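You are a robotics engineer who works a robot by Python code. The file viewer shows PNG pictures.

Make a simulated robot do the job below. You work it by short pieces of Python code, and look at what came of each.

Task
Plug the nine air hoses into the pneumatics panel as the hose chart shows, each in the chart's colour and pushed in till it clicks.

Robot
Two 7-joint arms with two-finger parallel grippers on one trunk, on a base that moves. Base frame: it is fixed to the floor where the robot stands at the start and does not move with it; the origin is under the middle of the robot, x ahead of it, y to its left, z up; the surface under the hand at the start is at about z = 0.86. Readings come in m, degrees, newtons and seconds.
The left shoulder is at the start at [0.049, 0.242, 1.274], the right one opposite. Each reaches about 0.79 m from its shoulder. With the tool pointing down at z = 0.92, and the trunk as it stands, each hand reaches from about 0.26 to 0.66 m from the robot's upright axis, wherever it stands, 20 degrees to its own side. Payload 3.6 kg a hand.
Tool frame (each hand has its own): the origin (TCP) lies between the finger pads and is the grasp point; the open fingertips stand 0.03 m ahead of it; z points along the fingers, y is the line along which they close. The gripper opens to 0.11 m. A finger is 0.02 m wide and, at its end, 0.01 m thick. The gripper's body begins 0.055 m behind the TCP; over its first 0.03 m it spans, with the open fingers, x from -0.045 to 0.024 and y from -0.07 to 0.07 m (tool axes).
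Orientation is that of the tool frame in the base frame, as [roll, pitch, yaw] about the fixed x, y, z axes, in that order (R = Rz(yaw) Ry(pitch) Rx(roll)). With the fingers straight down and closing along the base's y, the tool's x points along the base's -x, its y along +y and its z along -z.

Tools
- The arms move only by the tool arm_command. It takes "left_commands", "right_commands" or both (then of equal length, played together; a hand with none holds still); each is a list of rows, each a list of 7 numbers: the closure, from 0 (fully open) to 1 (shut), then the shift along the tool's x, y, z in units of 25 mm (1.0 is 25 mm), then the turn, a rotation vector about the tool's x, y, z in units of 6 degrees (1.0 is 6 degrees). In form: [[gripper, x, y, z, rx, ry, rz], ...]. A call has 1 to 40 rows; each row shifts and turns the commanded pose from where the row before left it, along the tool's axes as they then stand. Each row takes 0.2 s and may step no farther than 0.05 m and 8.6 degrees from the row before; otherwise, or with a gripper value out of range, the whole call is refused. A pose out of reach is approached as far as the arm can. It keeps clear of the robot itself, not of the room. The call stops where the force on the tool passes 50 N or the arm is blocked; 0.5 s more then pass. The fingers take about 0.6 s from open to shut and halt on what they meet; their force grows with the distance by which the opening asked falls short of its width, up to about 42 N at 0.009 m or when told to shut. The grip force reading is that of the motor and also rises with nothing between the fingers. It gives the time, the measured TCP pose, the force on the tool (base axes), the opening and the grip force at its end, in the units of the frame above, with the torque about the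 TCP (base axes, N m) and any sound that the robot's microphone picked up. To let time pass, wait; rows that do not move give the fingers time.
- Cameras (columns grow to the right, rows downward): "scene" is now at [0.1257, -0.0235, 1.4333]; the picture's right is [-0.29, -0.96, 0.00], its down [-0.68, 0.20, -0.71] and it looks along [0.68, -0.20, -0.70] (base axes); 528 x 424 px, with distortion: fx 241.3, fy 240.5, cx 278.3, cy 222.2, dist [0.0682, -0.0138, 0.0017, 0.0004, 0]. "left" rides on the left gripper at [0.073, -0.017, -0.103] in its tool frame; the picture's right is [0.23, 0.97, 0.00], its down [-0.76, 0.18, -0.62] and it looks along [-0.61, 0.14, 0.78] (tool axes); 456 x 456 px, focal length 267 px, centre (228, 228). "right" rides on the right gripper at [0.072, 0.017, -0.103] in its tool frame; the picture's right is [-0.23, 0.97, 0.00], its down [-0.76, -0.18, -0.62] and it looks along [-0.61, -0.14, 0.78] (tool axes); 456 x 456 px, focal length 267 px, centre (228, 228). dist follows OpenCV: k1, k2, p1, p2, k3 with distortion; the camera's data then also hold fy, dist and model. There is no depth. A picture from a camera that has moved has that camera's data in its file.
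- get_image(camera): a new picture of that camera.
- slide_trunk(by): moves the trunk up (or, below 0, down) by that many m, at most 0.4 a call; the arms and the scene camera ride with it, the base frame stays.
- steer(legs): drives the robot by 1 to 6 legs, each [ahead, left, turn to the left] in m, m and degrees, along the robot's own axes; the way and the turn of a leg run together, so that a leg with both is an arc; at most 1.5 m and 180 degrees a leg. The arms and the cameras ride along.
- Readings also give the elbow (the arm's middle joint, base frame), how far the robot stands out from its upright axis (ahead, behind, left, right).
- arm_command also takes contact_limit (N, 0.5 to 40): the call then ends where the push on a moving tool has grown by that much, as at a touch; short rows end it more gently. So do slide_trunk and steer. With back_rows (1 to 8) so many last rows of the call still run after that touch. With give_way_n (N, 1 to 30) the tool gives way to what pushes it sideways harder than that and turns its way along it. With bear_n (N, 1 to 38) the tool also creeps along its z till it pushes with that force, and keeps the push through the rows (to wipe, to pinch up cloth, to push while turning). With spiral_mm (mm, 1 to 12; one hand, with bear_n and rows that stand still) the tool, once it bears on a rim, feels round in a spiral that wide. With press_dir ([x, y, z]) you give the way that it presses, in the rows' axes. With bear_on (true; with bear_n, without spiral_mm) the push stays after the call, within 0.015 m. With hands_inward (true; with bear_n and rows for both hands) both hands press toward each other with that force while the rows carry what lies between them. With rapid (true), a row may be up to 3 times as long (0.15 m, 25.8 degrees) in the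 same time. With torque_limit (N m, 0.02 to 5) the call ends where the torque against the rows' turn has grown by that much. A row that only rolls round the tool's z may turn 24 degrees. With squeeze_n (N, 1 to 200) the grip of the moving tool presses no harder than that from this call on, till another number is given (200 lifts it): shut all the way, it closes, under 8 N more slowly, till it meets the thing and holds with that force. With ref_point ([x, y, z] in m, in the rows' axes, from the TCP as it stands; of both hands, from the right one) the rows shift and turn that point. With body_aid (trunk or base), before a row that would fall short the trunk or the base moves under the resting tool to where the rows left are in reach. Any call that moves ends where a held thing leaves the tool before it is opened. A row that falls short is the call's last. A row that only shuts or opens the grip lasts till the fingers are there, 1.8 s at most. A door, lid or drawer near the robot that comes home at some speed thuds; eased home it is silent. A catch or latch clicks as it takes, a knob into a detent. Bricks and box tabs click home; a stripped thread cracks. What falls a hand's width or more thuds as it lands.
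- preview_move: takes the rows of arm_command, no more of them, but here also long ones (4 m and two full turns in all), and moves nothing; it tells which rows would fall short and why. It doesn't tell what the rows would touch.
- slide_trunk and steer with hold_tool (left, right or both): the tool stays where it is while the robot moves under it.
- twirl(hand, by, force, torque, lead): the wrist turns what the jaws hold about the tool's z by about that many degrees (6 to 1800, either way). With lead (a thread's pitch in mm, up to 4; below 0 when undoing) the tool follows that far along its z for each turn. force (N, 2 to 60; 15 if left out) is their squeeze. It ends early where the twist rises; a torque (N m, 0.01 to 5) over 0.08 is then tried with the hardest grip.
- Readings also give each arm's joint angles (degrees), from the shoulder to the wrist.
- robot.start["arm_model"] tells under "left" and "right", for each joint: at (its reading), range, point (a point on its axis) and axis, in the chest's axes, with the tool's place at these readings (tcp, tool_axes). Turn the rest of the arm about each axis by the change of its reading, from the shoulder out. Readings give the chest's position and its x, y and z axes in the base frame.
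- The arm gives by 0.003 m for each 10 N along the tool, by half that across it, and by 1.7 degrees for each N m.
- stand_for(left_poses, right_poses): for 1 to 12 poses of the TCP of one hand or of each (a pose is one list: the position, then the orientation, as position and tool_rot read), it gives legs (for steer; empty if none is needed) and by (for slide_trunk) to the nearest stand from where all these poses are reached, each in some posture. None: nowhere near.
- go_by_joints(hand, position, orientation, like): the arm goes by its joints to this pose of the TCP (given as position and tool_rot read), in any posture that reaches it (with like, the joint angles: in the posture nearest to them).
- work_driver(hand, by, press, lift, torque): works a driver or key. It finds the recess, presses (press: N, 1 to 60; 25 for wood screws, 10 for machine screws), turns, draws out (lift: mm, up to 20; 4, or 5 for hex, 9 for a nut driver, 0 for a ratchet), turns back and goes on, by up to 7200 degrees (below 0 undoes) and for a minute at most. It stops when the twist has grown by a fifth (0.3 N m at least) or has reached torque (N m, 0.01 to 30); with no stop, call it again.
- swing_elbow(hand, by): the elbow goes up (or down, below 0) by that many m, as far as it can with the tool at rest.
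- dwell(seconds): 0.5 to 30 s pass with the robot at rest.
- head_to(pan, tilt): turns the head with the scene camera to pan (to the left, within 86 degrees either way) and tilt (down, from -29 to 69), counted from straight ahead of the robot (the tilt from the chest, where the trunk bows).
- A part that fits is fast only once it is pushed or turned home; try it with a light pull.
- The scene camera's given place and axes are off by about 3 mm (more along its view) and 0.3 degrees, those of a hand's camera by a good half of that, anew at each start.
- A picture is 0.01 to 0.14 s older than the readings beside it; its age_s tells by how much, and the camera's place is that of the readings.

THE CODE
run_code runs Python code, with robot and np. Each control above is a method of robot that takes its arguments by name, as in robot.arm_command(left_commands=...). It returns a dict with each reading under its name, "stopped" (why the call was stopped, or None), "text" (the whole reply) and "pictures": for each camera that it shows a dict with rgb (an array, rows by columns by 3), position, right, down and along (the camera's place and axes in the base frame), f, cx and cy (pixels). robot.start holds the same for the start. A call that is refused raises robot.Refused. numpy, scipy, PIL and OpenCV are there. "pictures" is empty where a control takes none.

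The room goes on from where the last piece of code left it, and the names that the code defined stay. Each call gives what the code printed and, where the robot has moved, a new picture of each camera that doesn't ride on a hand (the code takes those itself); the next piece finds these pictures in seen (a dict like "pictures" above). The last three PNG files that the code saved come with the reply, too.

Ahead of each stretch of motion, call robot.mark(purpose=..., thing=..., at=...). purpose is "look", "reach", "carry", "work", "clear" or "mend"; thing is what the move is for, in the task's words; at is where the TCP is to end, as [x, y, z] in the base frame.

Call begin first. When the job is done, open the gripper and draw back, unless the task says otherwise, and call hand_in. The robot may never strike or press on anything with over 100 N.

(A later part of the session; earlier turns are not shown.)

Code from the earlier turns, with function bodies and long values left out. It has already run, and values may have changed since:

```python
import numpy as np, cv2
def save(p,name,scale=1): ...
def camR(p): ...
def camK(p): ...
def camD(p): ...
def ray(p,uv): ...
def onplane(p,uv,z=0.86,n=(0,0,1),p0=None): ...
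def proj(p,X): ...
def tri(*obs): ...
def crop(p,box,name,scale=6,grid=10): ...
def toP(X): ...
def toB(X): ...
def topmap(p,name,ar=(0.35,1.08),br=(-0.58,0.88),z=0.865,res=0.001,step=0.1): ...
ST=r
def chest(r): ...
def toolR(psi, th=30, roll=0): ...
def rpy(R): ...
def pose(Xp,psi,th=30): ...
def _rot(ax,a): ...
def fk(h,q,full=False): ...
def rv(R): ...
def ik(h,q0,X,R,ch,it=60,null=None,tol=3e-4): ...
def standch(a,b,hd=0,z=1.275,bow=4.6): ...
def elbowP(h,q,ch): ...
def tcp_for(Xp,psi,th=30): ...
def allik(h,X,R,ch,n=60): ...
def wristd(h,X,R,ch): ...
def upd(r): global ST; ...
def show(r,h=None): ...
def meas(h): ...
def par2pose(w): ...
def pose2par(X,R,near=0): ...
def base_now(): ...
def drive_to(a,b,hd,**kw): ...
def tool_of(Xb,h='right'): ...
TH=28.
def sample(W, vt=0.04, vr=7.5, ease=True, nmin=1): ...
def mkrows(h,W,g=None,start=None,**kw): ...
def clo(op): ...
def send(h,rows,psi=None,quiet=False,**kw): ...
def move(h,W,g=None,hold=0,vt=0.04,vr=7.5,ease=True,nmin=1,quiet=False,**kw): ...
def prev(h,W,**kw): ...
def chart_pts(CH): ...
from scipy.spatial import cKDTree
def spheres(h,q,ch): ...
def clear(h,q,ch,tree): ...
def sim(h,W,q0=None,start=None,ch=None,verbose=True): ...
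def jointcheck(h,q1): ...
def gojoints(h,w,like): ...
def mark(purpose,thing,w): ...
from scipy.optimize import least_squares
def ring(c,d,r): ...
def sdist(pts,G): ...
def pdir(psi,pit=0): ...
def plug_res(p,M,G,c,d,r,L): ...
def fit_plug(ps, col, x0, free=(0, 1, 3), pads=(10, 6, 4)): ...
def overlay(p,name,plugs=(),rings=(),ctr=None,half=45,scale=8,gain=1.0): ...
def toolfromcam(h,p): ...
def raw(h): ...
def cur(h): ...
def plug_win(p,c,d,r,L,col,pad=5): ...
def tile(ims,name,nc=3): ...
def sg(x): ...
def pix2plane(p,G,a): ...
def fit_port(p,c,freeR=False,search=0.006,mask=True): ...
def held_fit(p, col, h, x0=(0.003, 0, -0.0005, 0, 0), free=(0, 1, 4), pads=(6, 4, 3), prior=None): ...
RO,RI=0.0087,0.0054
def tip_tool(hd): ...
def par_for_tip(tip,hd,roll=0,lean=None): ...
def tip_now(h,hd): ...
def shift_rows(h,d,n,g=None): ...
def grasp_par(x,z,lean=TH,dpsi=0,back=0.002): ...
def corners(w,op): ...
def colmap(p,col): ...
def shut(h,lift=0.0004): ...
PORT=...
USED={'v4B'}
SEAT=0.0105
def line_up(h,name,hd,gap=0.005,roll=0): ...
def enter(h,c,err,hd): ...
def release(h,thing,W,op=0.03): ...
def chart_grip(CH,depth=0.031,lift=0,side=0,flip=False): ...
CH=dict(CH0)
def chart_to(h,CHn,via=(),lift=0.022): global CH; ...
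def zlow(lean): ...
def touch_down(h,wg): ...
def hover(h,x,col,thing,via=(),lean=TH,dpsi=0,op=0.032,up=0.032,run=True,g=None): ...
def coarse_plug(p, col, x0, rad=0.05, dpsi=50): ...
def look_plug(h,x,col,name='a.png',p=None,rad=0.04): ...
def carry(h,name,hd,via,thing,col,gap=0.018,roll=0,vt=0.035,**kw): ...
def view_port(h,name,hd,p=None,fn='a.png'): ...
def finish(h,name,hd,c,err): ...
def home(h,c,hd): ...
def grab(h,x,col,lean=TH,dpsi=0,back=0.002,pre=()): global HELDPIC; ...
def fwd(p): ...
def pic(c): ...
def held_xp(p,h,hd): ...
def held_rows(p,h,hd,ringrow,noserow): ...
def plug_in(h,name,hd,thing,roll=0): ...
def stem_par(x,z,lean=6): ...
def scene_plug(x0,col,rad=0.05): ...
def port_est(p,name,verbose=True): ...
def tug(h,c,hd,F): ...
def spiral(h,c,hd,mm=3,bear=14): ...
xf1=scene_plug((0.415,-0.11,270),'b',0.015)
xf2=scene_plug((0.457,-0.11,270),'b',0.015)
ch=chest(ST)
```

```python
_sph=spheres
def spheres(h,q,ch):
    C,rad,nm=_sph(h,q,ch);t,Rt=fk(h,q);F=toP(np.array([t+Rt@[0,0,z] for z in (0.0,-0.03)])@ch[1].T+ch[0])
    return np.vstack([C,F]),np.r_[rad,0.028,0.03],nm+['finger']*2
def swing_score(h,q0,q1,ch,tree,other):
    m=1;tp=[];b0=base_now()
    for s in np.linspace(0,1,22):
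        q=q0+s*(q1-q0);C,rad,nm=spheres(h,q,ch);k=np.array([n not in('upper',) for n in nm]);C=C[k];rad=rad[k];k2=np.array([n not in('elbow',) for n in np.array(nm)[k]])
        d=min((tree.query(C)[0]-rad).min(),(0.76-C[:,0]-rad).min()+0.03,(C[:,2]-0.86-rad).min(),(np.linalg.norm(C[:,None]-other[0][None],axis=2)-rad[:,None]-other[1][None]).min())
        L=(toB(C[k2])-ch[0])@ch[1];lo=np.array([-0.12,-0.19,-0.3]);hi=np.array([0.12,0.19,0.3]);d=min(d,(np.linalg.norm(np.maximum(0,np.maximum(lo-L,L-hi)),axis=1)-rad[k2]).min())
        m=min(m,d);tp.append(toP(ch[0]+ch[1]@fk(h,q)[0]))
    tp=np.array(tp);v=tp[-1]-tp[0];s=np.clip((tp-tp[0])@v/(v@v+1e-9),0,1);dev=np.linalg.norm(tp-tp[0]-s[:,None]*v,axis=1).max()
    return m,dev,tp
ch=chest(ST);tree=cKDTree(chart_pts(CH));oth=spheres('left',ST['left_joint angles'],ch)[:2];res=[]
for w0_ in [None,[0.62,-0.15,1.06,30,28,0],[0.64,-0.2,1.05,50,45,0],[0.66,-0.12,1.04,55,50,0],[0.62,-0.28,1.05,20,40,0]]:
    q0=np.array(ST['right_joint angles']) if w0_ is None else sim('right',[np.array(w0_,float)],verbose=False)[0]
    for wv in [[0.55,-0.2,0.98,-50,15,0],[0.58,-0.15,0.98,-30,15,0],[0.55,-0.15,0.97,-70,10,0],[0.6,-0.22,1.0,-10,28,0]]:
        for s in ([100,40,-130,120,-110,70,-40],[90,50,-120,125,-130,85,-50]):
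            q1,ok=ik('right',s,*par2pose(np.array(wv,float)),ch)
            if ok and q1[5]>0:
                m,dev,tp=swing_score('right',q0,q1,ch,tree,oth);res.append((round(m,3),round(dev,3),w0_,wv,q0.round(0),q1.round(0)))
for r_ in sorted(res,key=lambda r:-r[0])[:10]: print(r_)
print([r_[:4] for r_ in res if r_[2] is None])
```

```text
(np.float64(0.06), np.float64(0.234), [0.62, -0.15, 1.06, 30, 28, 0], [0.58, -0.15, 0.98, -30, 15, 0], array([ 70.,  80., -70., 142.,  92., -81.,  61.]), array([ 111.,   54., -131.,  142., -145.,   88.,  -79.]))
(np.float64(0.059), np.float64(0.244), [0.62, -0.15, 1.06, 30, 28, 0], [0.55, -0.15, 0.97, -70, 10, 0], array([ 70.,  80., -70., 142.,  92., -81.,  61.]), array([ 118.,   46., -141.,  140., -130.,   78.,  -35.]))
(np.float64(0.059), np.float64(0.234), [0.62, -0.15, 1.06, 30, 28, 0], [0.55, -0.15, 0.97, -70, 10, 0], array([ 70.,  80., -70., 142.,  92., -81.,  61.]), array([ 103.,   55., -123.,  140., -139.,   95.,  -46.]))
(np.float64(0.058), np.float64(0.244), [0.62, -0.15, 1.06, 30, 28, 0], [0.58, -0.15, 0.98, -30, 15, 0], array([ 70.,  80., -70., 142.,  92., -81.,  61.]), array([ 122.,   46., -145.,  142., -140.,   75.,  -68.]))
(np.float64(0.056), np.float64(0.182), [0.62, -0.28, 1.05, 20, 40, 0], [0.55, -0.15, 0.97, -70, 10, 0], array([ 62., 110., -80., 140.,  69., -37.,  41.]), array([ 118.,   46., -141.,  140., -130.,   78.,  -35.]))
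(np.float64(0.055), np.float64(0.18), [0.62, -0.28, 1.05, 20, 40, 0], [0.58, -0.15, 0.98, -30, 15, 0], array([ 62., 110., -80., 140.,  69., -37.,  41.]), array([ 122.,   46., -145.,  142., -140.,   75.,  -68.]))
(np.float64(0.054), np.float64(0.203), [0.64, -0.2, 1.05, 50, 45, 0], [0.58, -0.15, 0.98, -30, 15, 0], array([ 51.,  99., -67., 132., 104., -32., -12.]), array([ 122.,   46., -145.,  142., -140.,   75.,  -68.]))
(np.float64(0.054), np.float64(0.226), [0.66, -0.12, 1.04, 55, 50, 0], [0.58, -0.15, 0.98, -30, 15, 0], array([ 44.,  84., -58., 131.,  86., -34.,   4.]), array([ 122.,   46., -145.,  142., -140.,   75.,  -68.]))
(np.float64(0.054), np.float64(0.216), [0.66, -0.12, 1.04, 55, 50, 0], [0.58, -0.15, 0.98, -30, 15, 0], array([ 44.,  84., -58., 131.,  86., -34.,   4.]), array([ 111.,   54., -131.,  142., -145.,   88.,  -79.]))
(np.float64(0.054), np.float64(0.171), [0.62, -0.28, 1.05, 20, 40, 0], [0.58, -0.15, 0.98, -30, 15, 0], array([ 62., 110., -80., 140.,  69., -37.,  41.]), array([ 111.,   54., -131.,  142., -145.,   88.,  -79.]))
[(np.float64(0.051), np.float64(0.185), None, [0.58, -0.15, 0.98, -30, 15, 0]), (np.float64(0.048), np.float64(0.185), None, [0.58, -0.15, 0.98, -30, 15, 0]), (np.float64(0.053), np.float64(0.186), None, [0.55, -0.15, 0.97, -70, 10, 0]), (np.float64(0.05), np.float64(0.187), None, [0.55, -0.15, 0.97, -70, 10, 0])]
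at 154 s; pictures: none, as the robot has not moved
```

```python
r_=[r for r in res if r[2] is None and r[3][3]==-70][0];q1=r_[5];print(r_)
wo,tp=jointcheck('right',q1);print(tp[::4].round(2).tolist())
xf1[3]-=360
if wo['chart'][0]>0.07:
    mark('reach','blue hose plug at the table front',grasp_par(xf1,0.869))
    gojoints('right',np.array(r_[3],float),q1)
    pic('right');wg=grasp_par(xf1,0.869)
    prev('right',[wg+[0.02,0,0.04,0,0,0],wg+[0,0,0.028,0,0,0],wg])
```

```text
(np.float64(0.053), np.float64(0.186), None, [0.55, -0.15, 0.97, -70, 10, 0], array([  85.,   49.,  -75.,  126.,  124., -112.,   47.]), array([ 118.,   46., -141.,  140., -130.,   78.,  -35.]))
joint path {'chart': (0.077, 'finger', np.float64(0.52)), 'panel': (0.129, 'finger', np.float64(0.28)), 'table/wall': (0.106, 'finger', np.float64(1.0))} tip range [ 0.476 -0.15   0.965] [0.727 0.141 1.187]
[[0.62, -0.05, 1.08], [0.69, -0.0, 1.09], [0.73, 0.06, 1.14], [0.69, 0.12, 1.18], [0.59, 0.14, 1.17], [0.5, 0.1, 1.1], [0.48, -0.0, 1.01], [0.53, -0.12, 0.96]]
t=159.2 stopped=None
 right par=[  0.5486  -0.1508   0.9699 -69.8741   9.915    0.0759] F=[-0.4  0.   0.1] T=[ 0.03 -0.   -0.01] open=0.0300 grip=0.0 q=[ 118   47 -140  140 -131   79  -35] elbow=[ 0.535 -0.357  1.345]
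preview 7 rows: right hand would fall short: row 5, 6 (row 5: the arm would meet the robot's body; short by 0.017 m and 1.0 degrees; the last pose is in reach with the trunk moved by 0.05 m; with body_aid the robot looks for a place from which the rows are in reach)
at 159 s; pictures: scene
```

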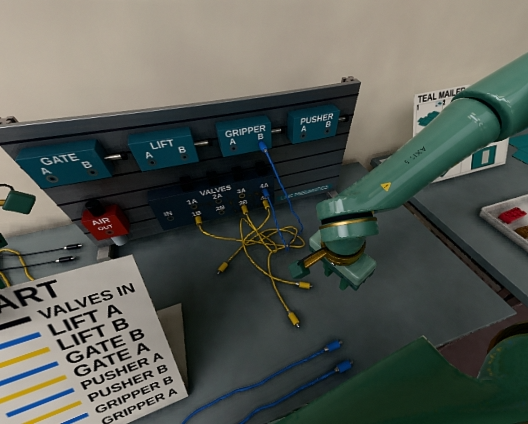

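```python
for dp,ln in [(-6,28),(-9,26)]:
    wg=grasp_par(xf1,0.869,ln,dp)
    prev('right',[wg+[0.035,0,0.04,0,-3,0],wg+[0,0,0.024,0,0,0],wg-[0,0,0.003,0,0,0]],vt=0.02)
```

```text
preview 11 rows: right hand would fall short: row 8, 9 (row 8: the arm would meet the robot's body; short by 0.005 m and 0.0 degrees; the last pose is in reach with the trunk moved by 0.05 m; with body_aid the robot looks for a place from which the rows are in reach)
preview 11 rows: right hand would fall short: row 9 (row 9: the arm would meet the robot's body; short by 0.017 m and 1.0 degrees; the last pose is in reach with the trunk moved by 0.05 m; with body_aid the robot looks for a place from which the rows are in reach)
at 159 s; pictures: scene
```

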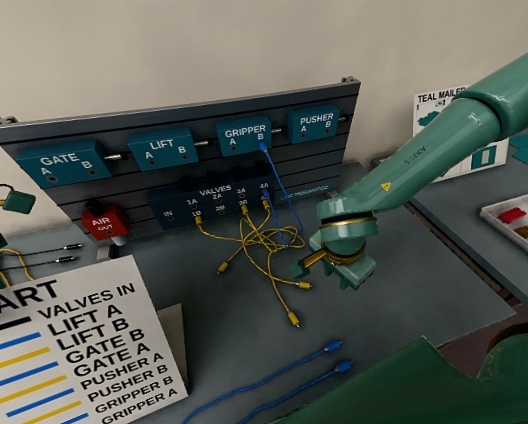

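```python
r=show(robot.slide_trunk(by=0.055,hold_tool='both'));print(r['chest position']);pic('right')
wg=grasp_par(xf1,0.869,28,-3);via=[wg+[0.035,-0.005,0.045,0,-3,0]]
t=prev('right',via+[wg+[0,0,0.028,0,0,0],wg-[0,0,0.003,0,0,0]],vt=0.02)
if 'every row' in t:
    x=hover('right',xf1,'b','blue hose plug',via=via,dpsi=-3,up=0.028)
```

```text
t=160.8 stopped=None
 left par=[ 0.611   0.3687  1.0902 90.1884  0.0925 30.0037] F=[-0.2 -0.2  0.4] T=[-0.01  0.02 -0.05] open=0.0350 grip=0.1 q=[ 107   38 -122   86  -96  113  -92] elbow=[0.488 0.515 1.379]
 right par=[  0.5495  -0.1498   0.9698 -69.9735  10.2117  -0.1265] F=[ 0.4 -0.1  0.5] T=[0.   0.03 0.  ] open=0.0300 grip=0.1 q=[ 106   43 -142  133 -137   74  -31] elbow=[ 0.545 -0.341  1.367]
[0.2582, 0.0272, 1.3328]
preview 11 rows: every row is in reach
sim n 9 bad 0 maxjump 8 q [  75.   13. -139.  123. -149.   98.   11.] elbow [ 0.58 -0.19  1.22] {'chart': (0.16, 'cam', 8), 'panel': (0.224, 'upper', 6), 'table/wall': (0.004, 'finger', 8)}
plug [  0.4178  -0.1067   0.8675 -87.9512] fit 0.10 hand [  0.417  -0.109   0.896 -90.653  27.635   0.328] [  78.   15. -136.  129. -150.  103.   10.]
at 162 s; pictures: scene, a.png
```

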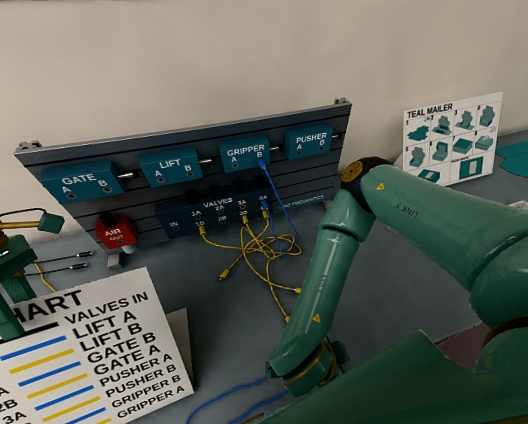

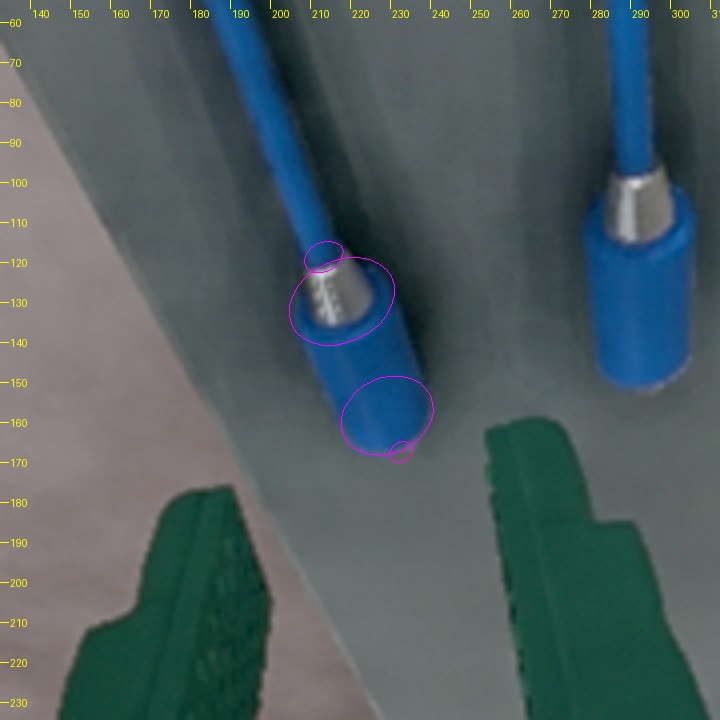

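```python
hd=grab('right',x,'b',dpsi=-2)
if hd is not None:
    w=cur('right');via=[w+[0.025,-0.003,0.04,3,0,0],[0.56,-0.07,1.0,-55,26,0],[0.72,-0.015,1.03,-10,28,0]]
    G2=carry('right','v3A',hd,via,'blue hose plug to VALVE 3A','b')
```

```text
touch True table z 0.8595
opening 0.0121 42.4 None
  held [ 0.0066 -0.0017 -0.0005  0.      0.1022] 0.159
sim n 21 bad 0 maxjump 8 q [ 102.   16. -137.   81. -120.   47. -106.] elbow [ 0.6  -0.2   1.36] {'chart': (0.131, 'body', 13), 'panel': (0.01, 'finger', 20), 'table/wall': (0.019, 'finger', 0)}
t=169.1 stopped=None
 right par=[ 0.812  -0.0224  0.9917  0.1627 28.4345 -0.3666] F=[0.1 0.  0.3] T=[ 0.    0.   -0.05] open=0.0121 grip=42.1 q=[  99   22 -129   90 -134   57 -104] elbow=[ 0.594 -0.231  1.348]
  >> right joints allow a turn about the tool's z of: [310.0, -80.0]
  rings: v3A [-1.9  0.1] 0.83 181 | v2A [-2.   0.1] 0.90 680 | v2B [-2. -0.] 0.97 518 -> [ 0.  -2.   0.1]
  held now (array([ 0.0078, -0.0034, -0.0005,  0.    , -2.3845]), 0.293)
at 169 s; pictures: scene, a.png
```

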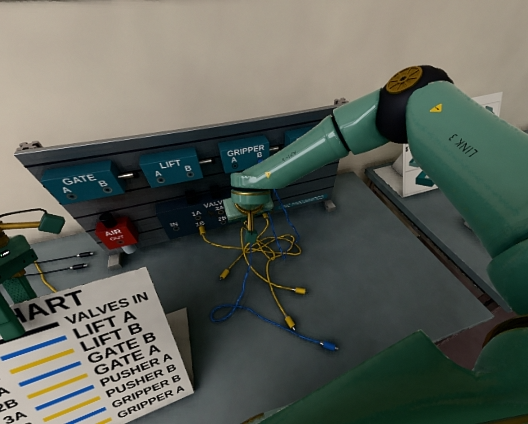

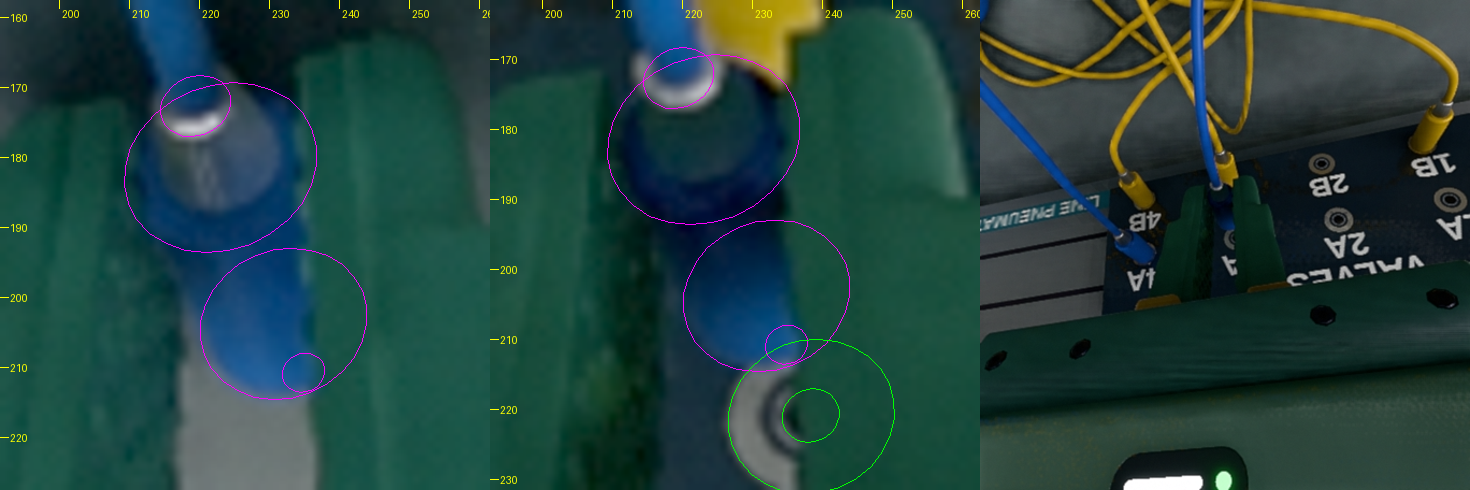

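```python
def finish(h,name,hd,c,err):
    r,dep=enter(h,c,err,hd)
    if r['stopped'] and dep<0.0025:
        print('  ON THE RIM, feeling');r=spiral(h,c,hd);F=toP(r[h+'_contact_force'])
        if not r.get('heard'):
            if tip_now(h,hd)[0]-c[0]<0.004: return False
            r,F,dep=home(h,c,hd)
    else: r,F,dep=home(h,c,hd)
    if not r.get('heard'): print('  NO CLICK');return False
    r,F,mv=tug(h,c,hd,F);ok=bool(F[0]>2 and mv>-0.002 and not r.get('heard'))
    if ok: USED.add(name)
    return ok
hd[1]=-0.0013
ok,c=plug_in('right','v3A',hd,'blue hose plug into VALVE 3A');print(ok)
if ok:
    W=[[0.74,-0.02,1.07,-10,22,0],[0.62,-0.12,1.06,-60,12,0]];sim('right',W)
    release('right','blue hose plug in VALVE 3A',W)
    R9=pic('right');S10=pic('scene');save(R9,'a.png',1.6);topmap(S10,'b.png',ar=(0.42,0.92),br=(-0.30,0.2),z=0.865,res=0.0007,step=0.05)
```

```text
rings: v3A [-1.9  0.1] 0.84 182 | v2A [-2.   0.1] 0.90 680 | v2B [-2. -0.] 0.96 518 -> [ 0.  -2.   0.1]
  rings: v3A [-3.2  3.9] 0.60 398 | v2A [-0.8  1.5] 0.75 809 | v2B [-0.8  1.7] 0.87 594 -> [ 0.  -0.8  1.6]
  offset mm [ 3.9 -1.1  1.3]
  entered mm 2.5 F [-1.2  1.2 -0.8] False None
  home mm 10.5 F [-12.4   1.4  -2.5] heard snap
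  tug F [ 4.5  3.  -2.4] moved mm 0.7 heard None
True
sim n 14 bad 0 maxjump 6 q [ 113.   43. -127.  126. -124.   87.  -59.] elbow [ 0.54 -0.33  1.4 ] {'chart': (0.149, 'cam', 5), 'panel': (0.021, 'finger', 0), 'table/wall': (0.136, 'finger', 0)}
t=177.4 stopped=None
 right par=[  0.6217  -0.1216   1.0592 -59.7124  11.7274  -0.0555] F=[-0.2 -0.6 -0.6] T=[-0.01 -0.    0.  ] open=0.0305 grip=0.1 q=[ 113   43 -127  126 -123   86  -60] elbow=[ 0.537 -0.334  1.4  ]
  >> right joints allow a turn about the tool's z of: [260.0, -120.0]
at 177 s; pictures: scene, a.png, b.png
```

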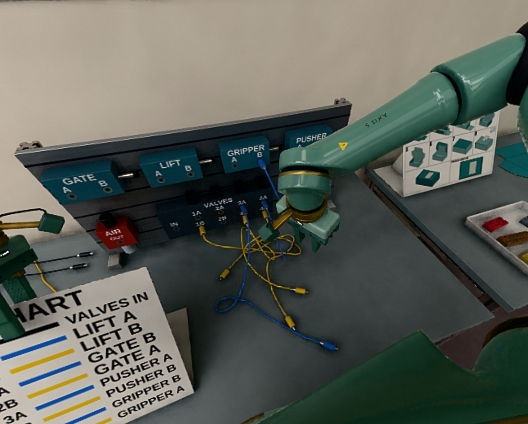

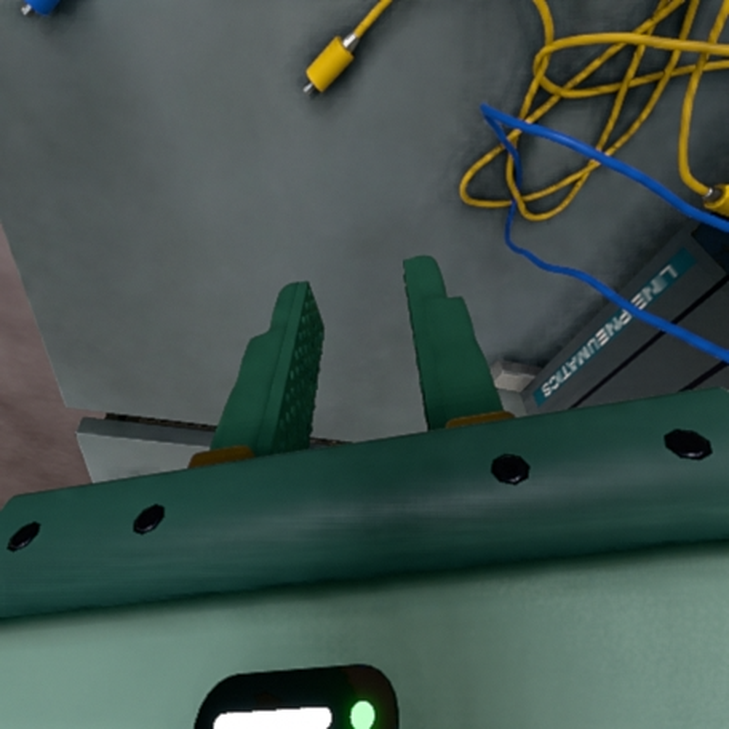

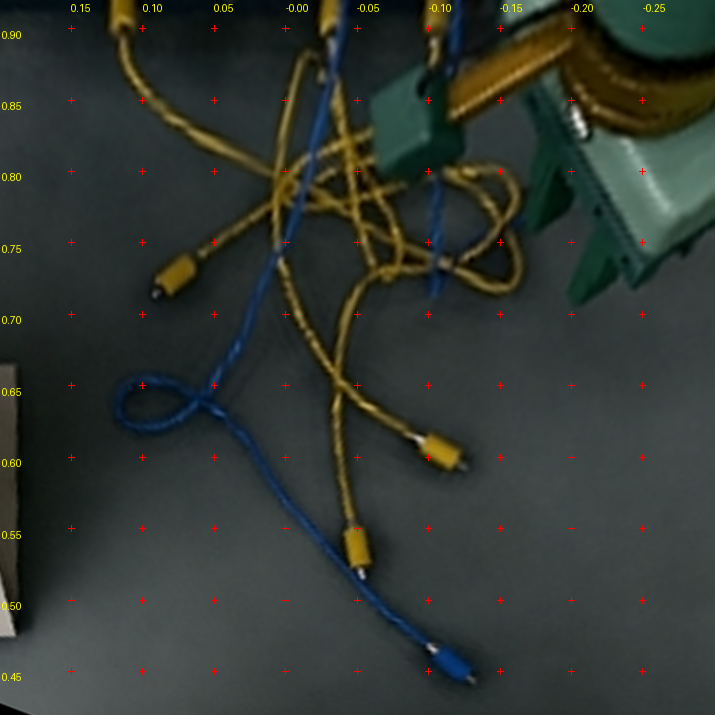

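```python
x,e_=fit_plug([R9],'y',[0.604,-0.109,0.8675,-117],pads=(7,4,3));print(x,e_)
x=hover('right',x,'y','yellow hose from VALVE 3B, other plug',via=[[0.60,-0.115,0.96,-100,22,0]])
hd=None
if np.linalg.norm(x[:2]-cur('right')[:2])<0.012 and abs(x[3]-cur('right')[3])<12: hd=grab('right',x,'y')
if hd is not None:
    w=cur('right');W=[w+[0.005,-0.008,0.04,6,0,0],[0.65,-0.2,0.99,-65,26,0],[0.72,-0.25,1.06,-25,28,0]]
    q,bad,_=sim('right',W+[par_for_tip(PORT['pushB'],hd)]);assert bad==0
    mark('carry','yellow hose plug to PUSHER B',par_for_tip(PORT['pushB'],hd))
    move('right',W,vt=0.03)
    S11=pic('scene');crop(S11,(170,130,400,360),'b.png',4)
```

```text
[   0.6035   -0.1087    0.8675 -122.1244    0.        0.0075    0.0255] 0.19120972639405504
sim n 14 bad 0 maxjump 7 q [  78.   22. -123.   85. -123.   94.  -13.] elbow [ 0.58 -0.23  1.24] {'chart': (0.164, 'cam', 6), 'panel': (0.151, 'cam', 13), 'table/wall': (0.004, 'finger', 13)}
plug [   0.607    -0.1074    0.8675 -122.2941] fit 0.14 hand [   0.605   -0.106    0.9   -122.155   28.414   -0.314] [  83.   24. -122.   90. -122.   97.  -13.]
  touch True table z 0.8599
opening 0.0119 42.0 None
  held [ 0.0042 -0.0011 -0.0005  0.     -5.5864] 0.202
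sim n 23 bad 0 maxjump 9 q [ 127.   57. -141.   99. -116.   49. -140.] elbow [ 0.47 -0.4   1.42] {'chart': (0.172, 'fore', 1), 'panel': (0.024, 'finger', 22), 'table/wall': (0.019, 'finger', 0)}
t=186.3 stopped=None
 right par=[  0.7163  -0.2503   1.0603 -25.4627  28.7068   0.0845] F=[0.2 0.6 0.6] T=[ 0.   -0.01  0.  ] open=0.0118 grip=41.8 q=[ 112   65 -129  121 -148   80 -106] elbow=[ 0.461 -0.417  1.367]
  >> right joints allow a turn about the tool's z of: [300.0, -70.0]
at 187 s; pictures: scene, a.png, b.png
```

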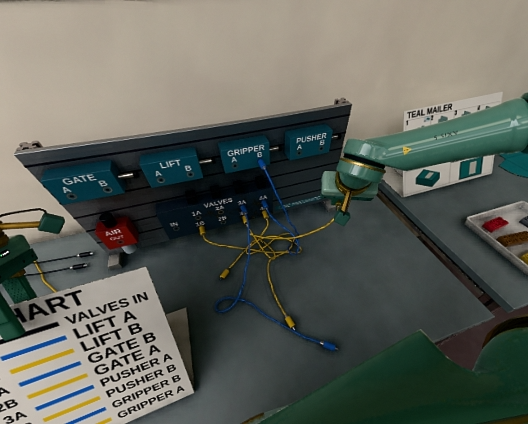

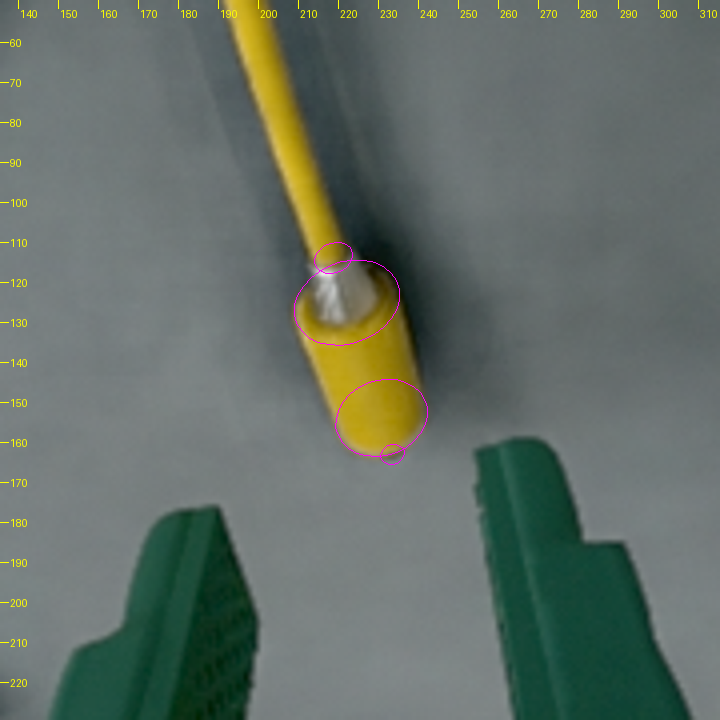

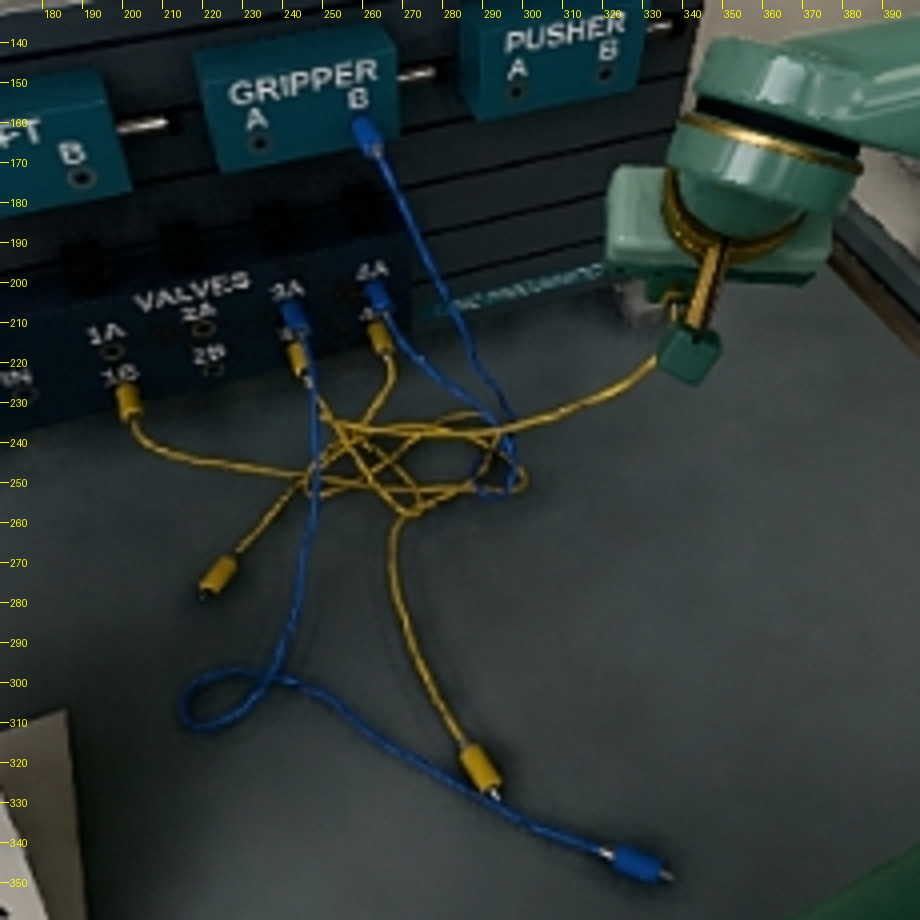

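```python
G2=carry('right','pushB',hd,[[0.775,-0.26,1.12,-6,31,0]],'yellow hose plug to PUSHER B','y',vt=0.022,gap=0.02)
for a in (0.851,0.854,0.857): print(a,[ (k,o[0][1:].round(4),o[1],o[2]) for k in ('pushA','pushB') for o in [fit_port(fwd(G2),(a,)+tuple(PORT[k][1:]),search=0.006)] if o])
```

```text
sim n 7 bad 0 maxjump 9 q [ 115.   61. -124.   96. -122.   58. -147.] elbow [ 0.48 -0.4   1.38] {'chart': (0.352, 'cam', 0), 'panel': (0.013, 'finger', 6), 'table/wall': (0.198, 'finger', 6)}
t=189.1 stopped=None
 right par=[ 0.8093 -0.2622  1.1333  0.3589 33.5069  0.0716] F=[-0.4  1.  -1.5] T=[0.03 0.03 0.04] open=0.0118 grip=42.4 q=[ 116   66 -124  104 -126   61 -145] elbow=[ 0.454 -0.42   1.379]
  >> right joints allow a turn about the tool's z of: [330.0, -30.0]
  rings: pushA [-0.   1.7] 0.82 709 | pushB [-0.7  1.8] 0.81 182 -> [ 0.  -0.2  1.7]
  held now (array([ 0.0014, -0.0009, -0.0005,  0.    ,  0.0974]), 0.141)
0.851 [('pushA', array([-0.1989,  1.1365]), 0.83, 743), ('pushB', array([-0.2635,  1.1362]), 0.82, 185)]
0.854 [('pushA', array([-0.198 ,  1.1354]), 0.82, 709), ('pushB', array([-0.2639,  1.1351]), 0.81, 182)]
0.857 [('pushA', array([-0.1972,  1.1342]), 0.73, 682), ('pushB', array([-0.2643,  1.134 ]), 0.83, 178)]
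at 189 s; pictures: scene, a.png
```

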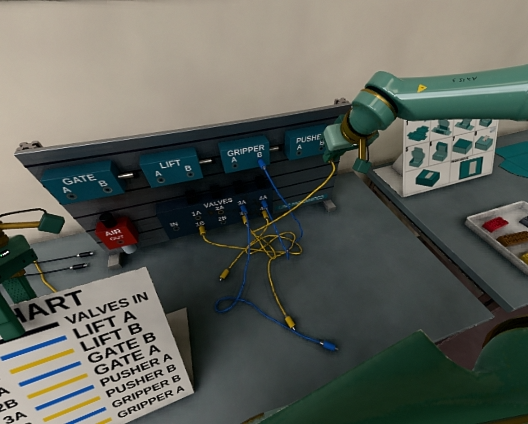

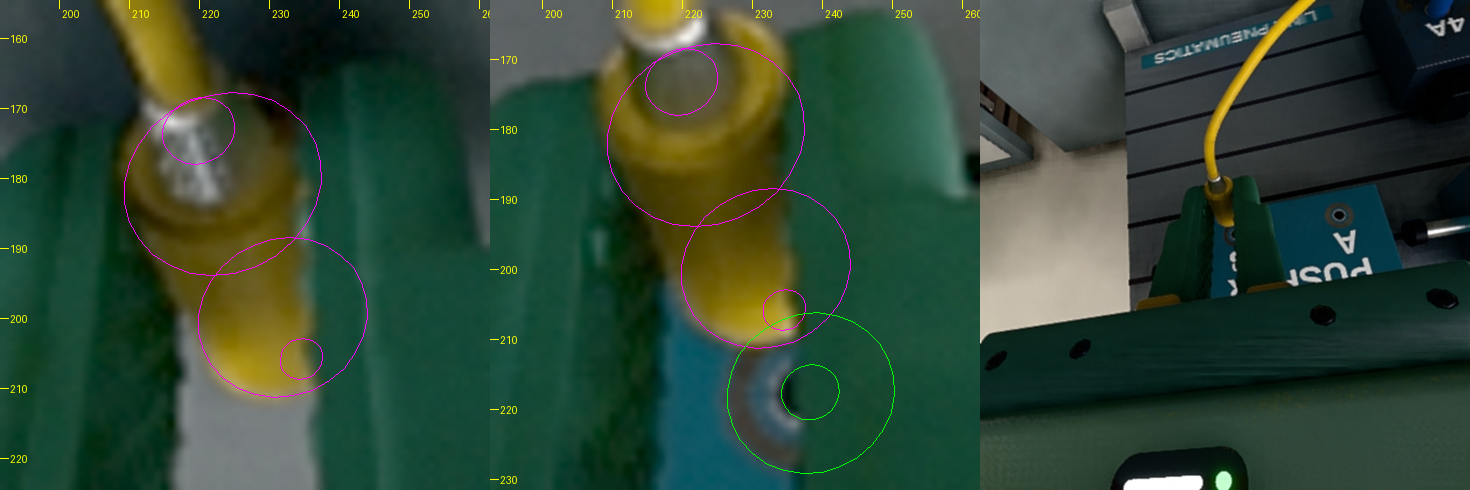

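```python
hd[2]=-0.0011;hd=held_rows(G2,'right',hd,168.8,210.8)
ok,c=plug_in('right','pushB',hd,'yellow hose plug into PUSHER B');print(ok)
if ok:
    W=[[0.74,-0.27,1.17,-12,24,0],[0.60,-0.20,1.08,-70,14,0]];sim('right',W)
    release('right','yellow hose plug in PUSHER B',W)
    S10=pic('scene');crop(S10,(170,130,400,360),'a.png',4);xf2=scene_plug((0.455,-0.118,-127),'b',0.03)
```

```text
held [ 0.0019 -0.0011 -0.0011  0.      2.7255]
  rings: pushA [-0.   1.6] 0.80 706 | pushB [-0.7  1.7] 0.84 179 -> [ 0.  -0.   1.6]
  rings: pushA [-0.7 -0.2] 0.84 820 | pushB [-1.5 -0.2] 0.61 200 -> [ 0.  -0.8 -0.2]
  offset mm [5.7 0.2 0.2]
  entered mm 2.3 F [-2.6 -0.3  0.6] False None
  home mm 10.2 F [-13.9  -2.5   0.4] heard snap
  tug F [ 5.3 -3.1  1.5] moved mm -0.8 heard None
True
sim n 15 bad 0 maxjump 8 q [ 113.   61. -123.  132. -132.  101.  -66.] elbow [ 0.48 -0.41  1.38] {'chart': (0.27, 'cam', 14), 'panel': (0.023, 'finger', 0), 'table/wall': (0.208, 'finger', 0)}
t=198.2 stopped=None
 right par=[  0.5999  -0.2041   1.0818 -70.0773  13.9889  -0.6096] F=[ 0.1 -0.5 -0.3] T=[ 0.01  0.01 -0.03] open=0.0302 grip=0.1 q=[ 111   62 -120  132 -133  103  -68] elbow=[ 0.471 -0.409  1.372]
  >> right joints allow a turn about the tool's z of: [260.0, -110.0]
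scene plug [   0.4542   -0.1165    0.8675 -125.8407] 0.2
at 198 s; pictures: scene, a.png
```

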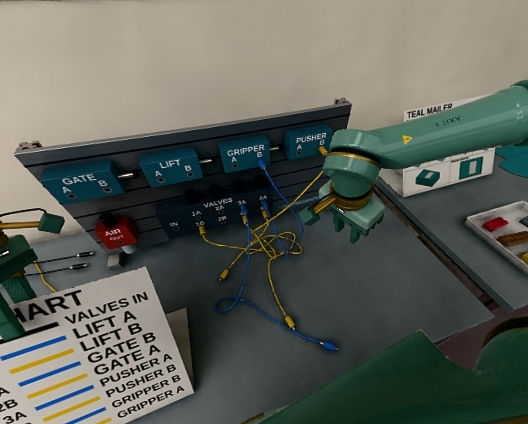

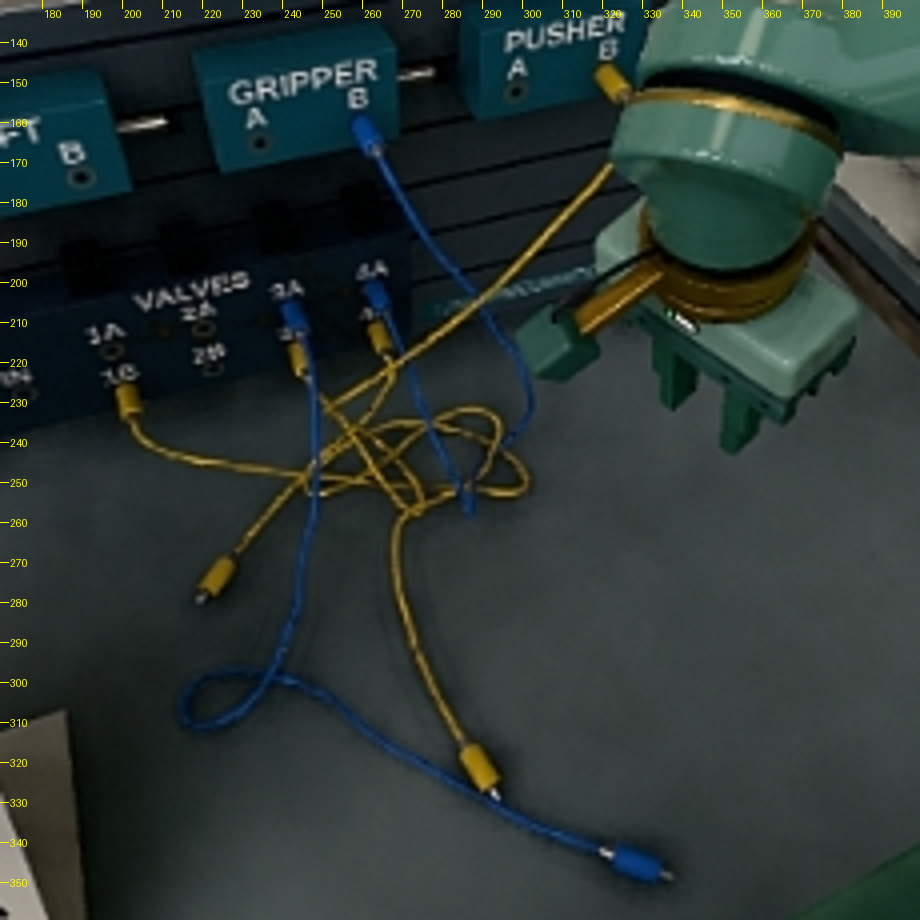

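```python
via=[[0.50,-0.135,0.96,-110,22,0]];wg=grasp_par(xf2,0.869);t=prev('right',via+[wg+[0,0,0.03,0,0,0],wg]);assert 'every row' in t
x=hover('right',xf2,'b','blue hose from VALVE 3A, other plug',via=via,up=0.03)
hd=None
if np.linalg.norm(x[:2]-cur('right')[:2])<0.012 and abs(x[3]-cur('right')[3])<12: hd=grab('right',x,'b')
if hd is not None:
    w=cur('right');via=[w+[0.02,-0.005,0.06,5,0,0],[0.56,-0.14,1.03,-85,24,0],[0.68,-0.18,1.12,-30,26,0],[0.77,-0.197,1.135,-4,29,0]]
    G2=carry('right','pushA',hd,via,'blue hose plug to PUSHER A','b')
```

```text
preview 10 rows: every row is in reach
sim n 12 bad 0 maxjump 10 q [  65.   33. -115.  114. -145.  105.    8.] elbow [ 0.54 -0.29  1.19] {'chart': (0.182, 'cam', 9), 'panel': (0.215, 'body', 0), 'table/wall': (0.004, 'finger', 11)}
plug [   0.4562   -0.1153    0.8675 -130.1729] fit 0.13 hand [   0.459   -0.113    0.899 -125.398   27.496    0.113] [  68.   34. -115.  118. -144.  108.    8.]
  touch True table z 0.8600
opening 0.0121 42.2 None
  held [ 0.0036 -0.0018 -0.0005  0.     -7.1731] 0.197
sim n 26 bad 0 maxjump 8 q [ 116.   52. -127.  101. -128.   58. -131.] elbow [ 0.51 -0.37  1.4 ] {'chart': (0.177, 'cam', 5), 'panel': (0.013, 'finger', 25), 'table/wall': (0.019, 'finger', 0)}
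t=208.2 stopped=None
 right par=[ 0.8102 -0.1952  1.1343  0.0694 35.432  -0.2527] F=[ 0.   0.4 -0.6] T=[ 0.01 -0.03  0.  ] open=0.0120 grip=42.6 q=[ 116   57 -124  108 -134   63 -130] elbow=[ 0.491 -0.39   1.397]
  >> right joints allow a turn about the tool's z of: [330.0, -50.0]
  rings: pushA [ 0.4 -0.3] 0.66 225 -> [ 0.   0.4 -0.3]
  held now (array([ 0.0017, -0.0017, -0.0005,  0.    ,  4.7098]), 0.338)
at 209 s; pictures: scene, a.png
```

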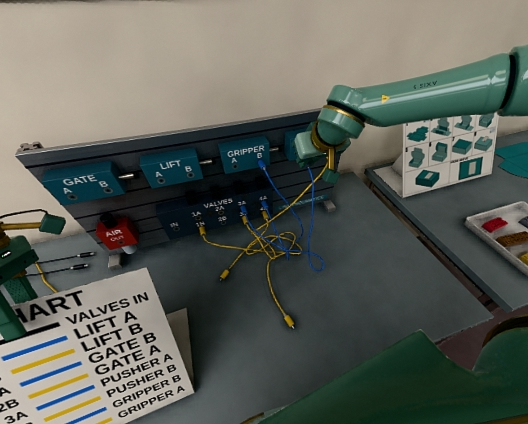

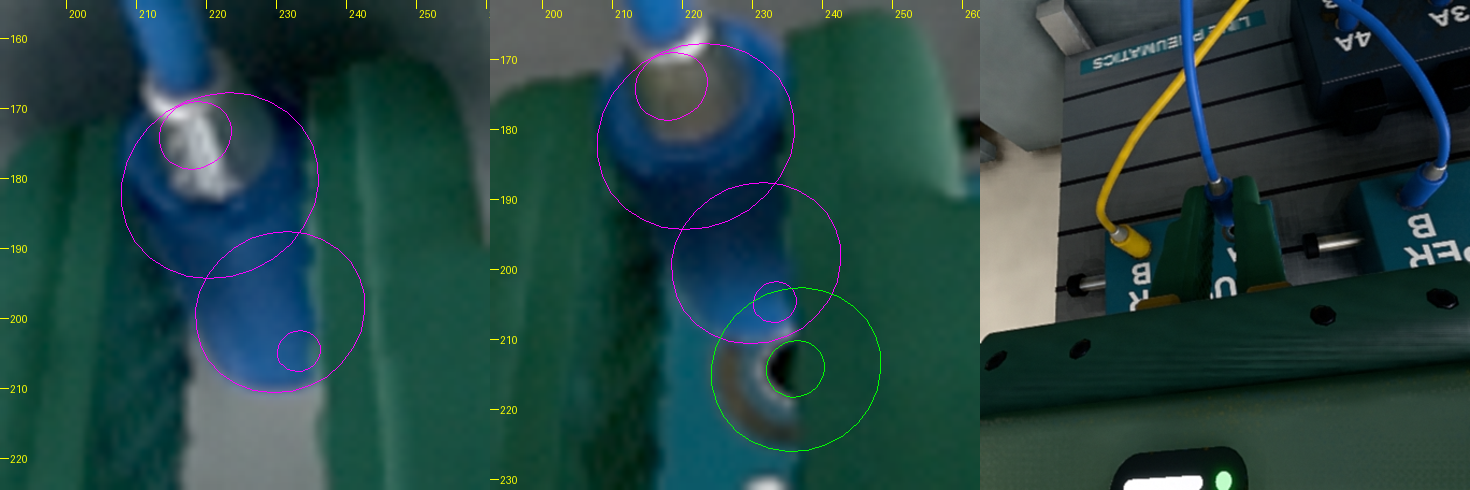

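```python
def line_up(h,name,hd,gap=0.005,roll=0):
    p=pic(h);c0=port_est(p,name);w=par_for_tip(c0-[gap,0,0],hd,roll)
    move(h,[w],vt=0.008,vr=3,quiet=True)
    p=pic(h);c=port_est(p,name)
    if np.allclose(c,PORT[name]): c=c0
    err=c-tip_now(h,hd);print('  offset mm',(err*1000).round(1));return p,c,err
hd[1]=-0.0013;hd=held_rows(G2,'right',hd,170.7,210.3)
mark('work','blue hose plug into PUSHER A',par_for_tip(np.array(PORT['pushA'])+[SEAT,0,0],hd))
p,c,err=line_up('right','pushA',hd)
overlay(p,'a.png',[held_xp(p,'right',hd)],[(c,RO),(c,0.003)],ctr=(228,197),half=35,scale=7,gain=1.6)
```

```text
held [ 0.001  -0.0013 -0.0005  0.     -0.3097]
  rings: pushA [-2.8 -0.2] 0.66 336 -> [ 0.  -2.8 -0.2]
  rings: pushA [-3.3  4. ] 0.70 339 -> [ 0.  -3.3  4. ]
  offset mm [ 6.5 -0.3  2.6]
at 210 s; pictures: scene, a.png
```

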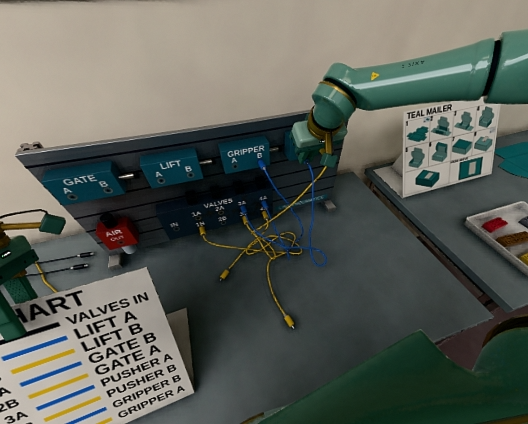

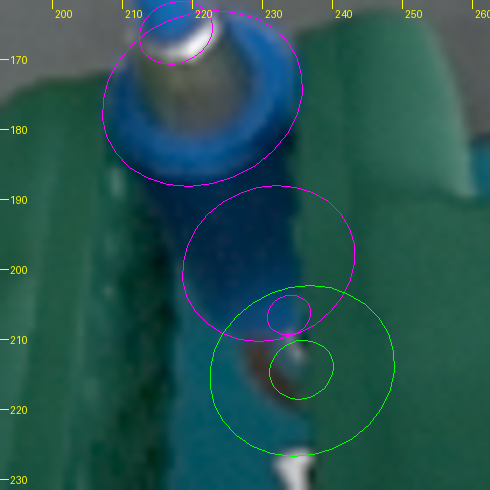

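```python
def port_pts(p,name,pts):
    Y=pix2plane(fwd(p),np.array(pts,float),PORT[name][0])[:,1:];c0=np.array(PORT[name][1:])
    v=least_squares(lambda v:np.r_[(np.linalg.norm(Y-c0-v*1e-3,axis=1)-RO)*1e3,0.05*v],[0,0]).x;print('  edge fit',v.round(1));return np.r_[PORT[name][0],c0+v*1e-3]
c=port_pts(p,'pushA',[(227.2,210.5),(228.8,215),(232,218.4),(235,220)]);err=c-tip_now('right',hd);print((err*1000).round(1))
move('right',[cur('right')+[0.001,err[1],err[2],0,0,0]],quiet=True) if np.abs(err[1:]).max()>0.002 else None
p=pic('right');overlay(p,'a.png',[held_xp(p,'right',hd)],[(c,RO),(c,0.003)],ctr=(228,197),half=35,scale=7,gain=1.6);err=c-tip_now('right',hd);print((err*1000).round(1))
```

```text
edge fit [0.3 0.6]
[ 6.5  3.3 -0.8]
[ 5.6  0.9 -0.3]
at 210 s; pictures: scene, a.png
```

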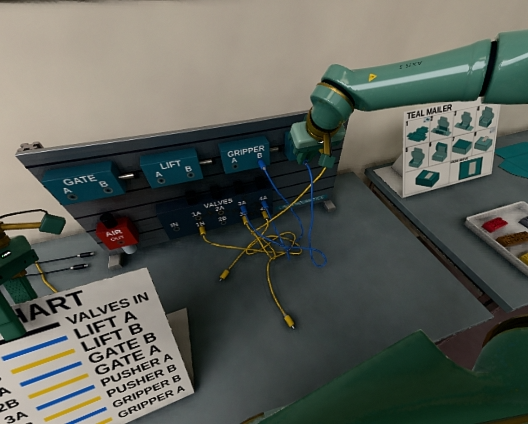

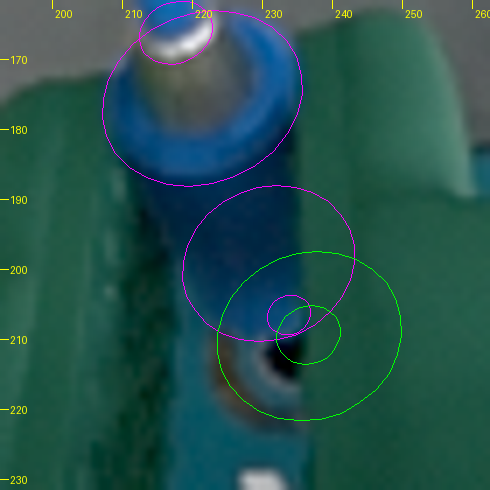

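```python
c=port_pts(p,'pushA',[(222.3,213),(224.4,218.8),(229,222.4),(234,223.3)]);err=c-tip_now('right',hd);print((err*1000).round(1))
ok=finish('right','pushA',hd,c,err);print(ok)
if ok:
    W=[[0.73,-0.195,1.17,-15,22,0],[0.60,-0.11,1.06,-90,10,0]];sim('right',W)
    release('right','blue hose plug in PUSHER A',W)
    R9=pic('right');S10=pic('scene');crop(S10,(170,130,400,360),'a.png',4);xy2=scene_plug((0.535,-0.05,-172),'y',0.03)
```

```text
edge fit [-0.6  1.7]
[5.6 0.  0.8]
  entered mm 1.5 F [-0.3 -1.  -1.1] False None
  home mm 11.0 F [-12.6  -1.3  -0.5] heard snap
  tug F [ 6.4 -0.5 -2.4] moved mm 0.2 heard None
True
sim n 18 bad 0 maxjump 8 q [ 104.   45. -116.  125. -124.   97.  -35.] elbow [ 0.54 -0.34  1.37] {'chart': (0.184, 'cam', 17), 'panel': (0.022, 'finger', 0), 'table/wall': (0.198, 'finger', 17)}
t=217.9 stopped=None
 right par=[  0.6     -0.1074   1.0598 -89.8931  10.0494  -0.2763] F=[-0.5  0.5  1.3] T=[-0.01 -0.01 -0.03] open=0.0300 grip=0.0 q=[ 104   44 -116  124 -124   97  -35] elbow=[ 0.544 -0.338  1.37 ]
  >> right joints allow a turn about the tool's z of: [240.0, -140.0]
scene plug [   0.5387   -0.0494    0.8675 -163.2186] 0.25
at 218 s; pictures: scene, a.png
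```

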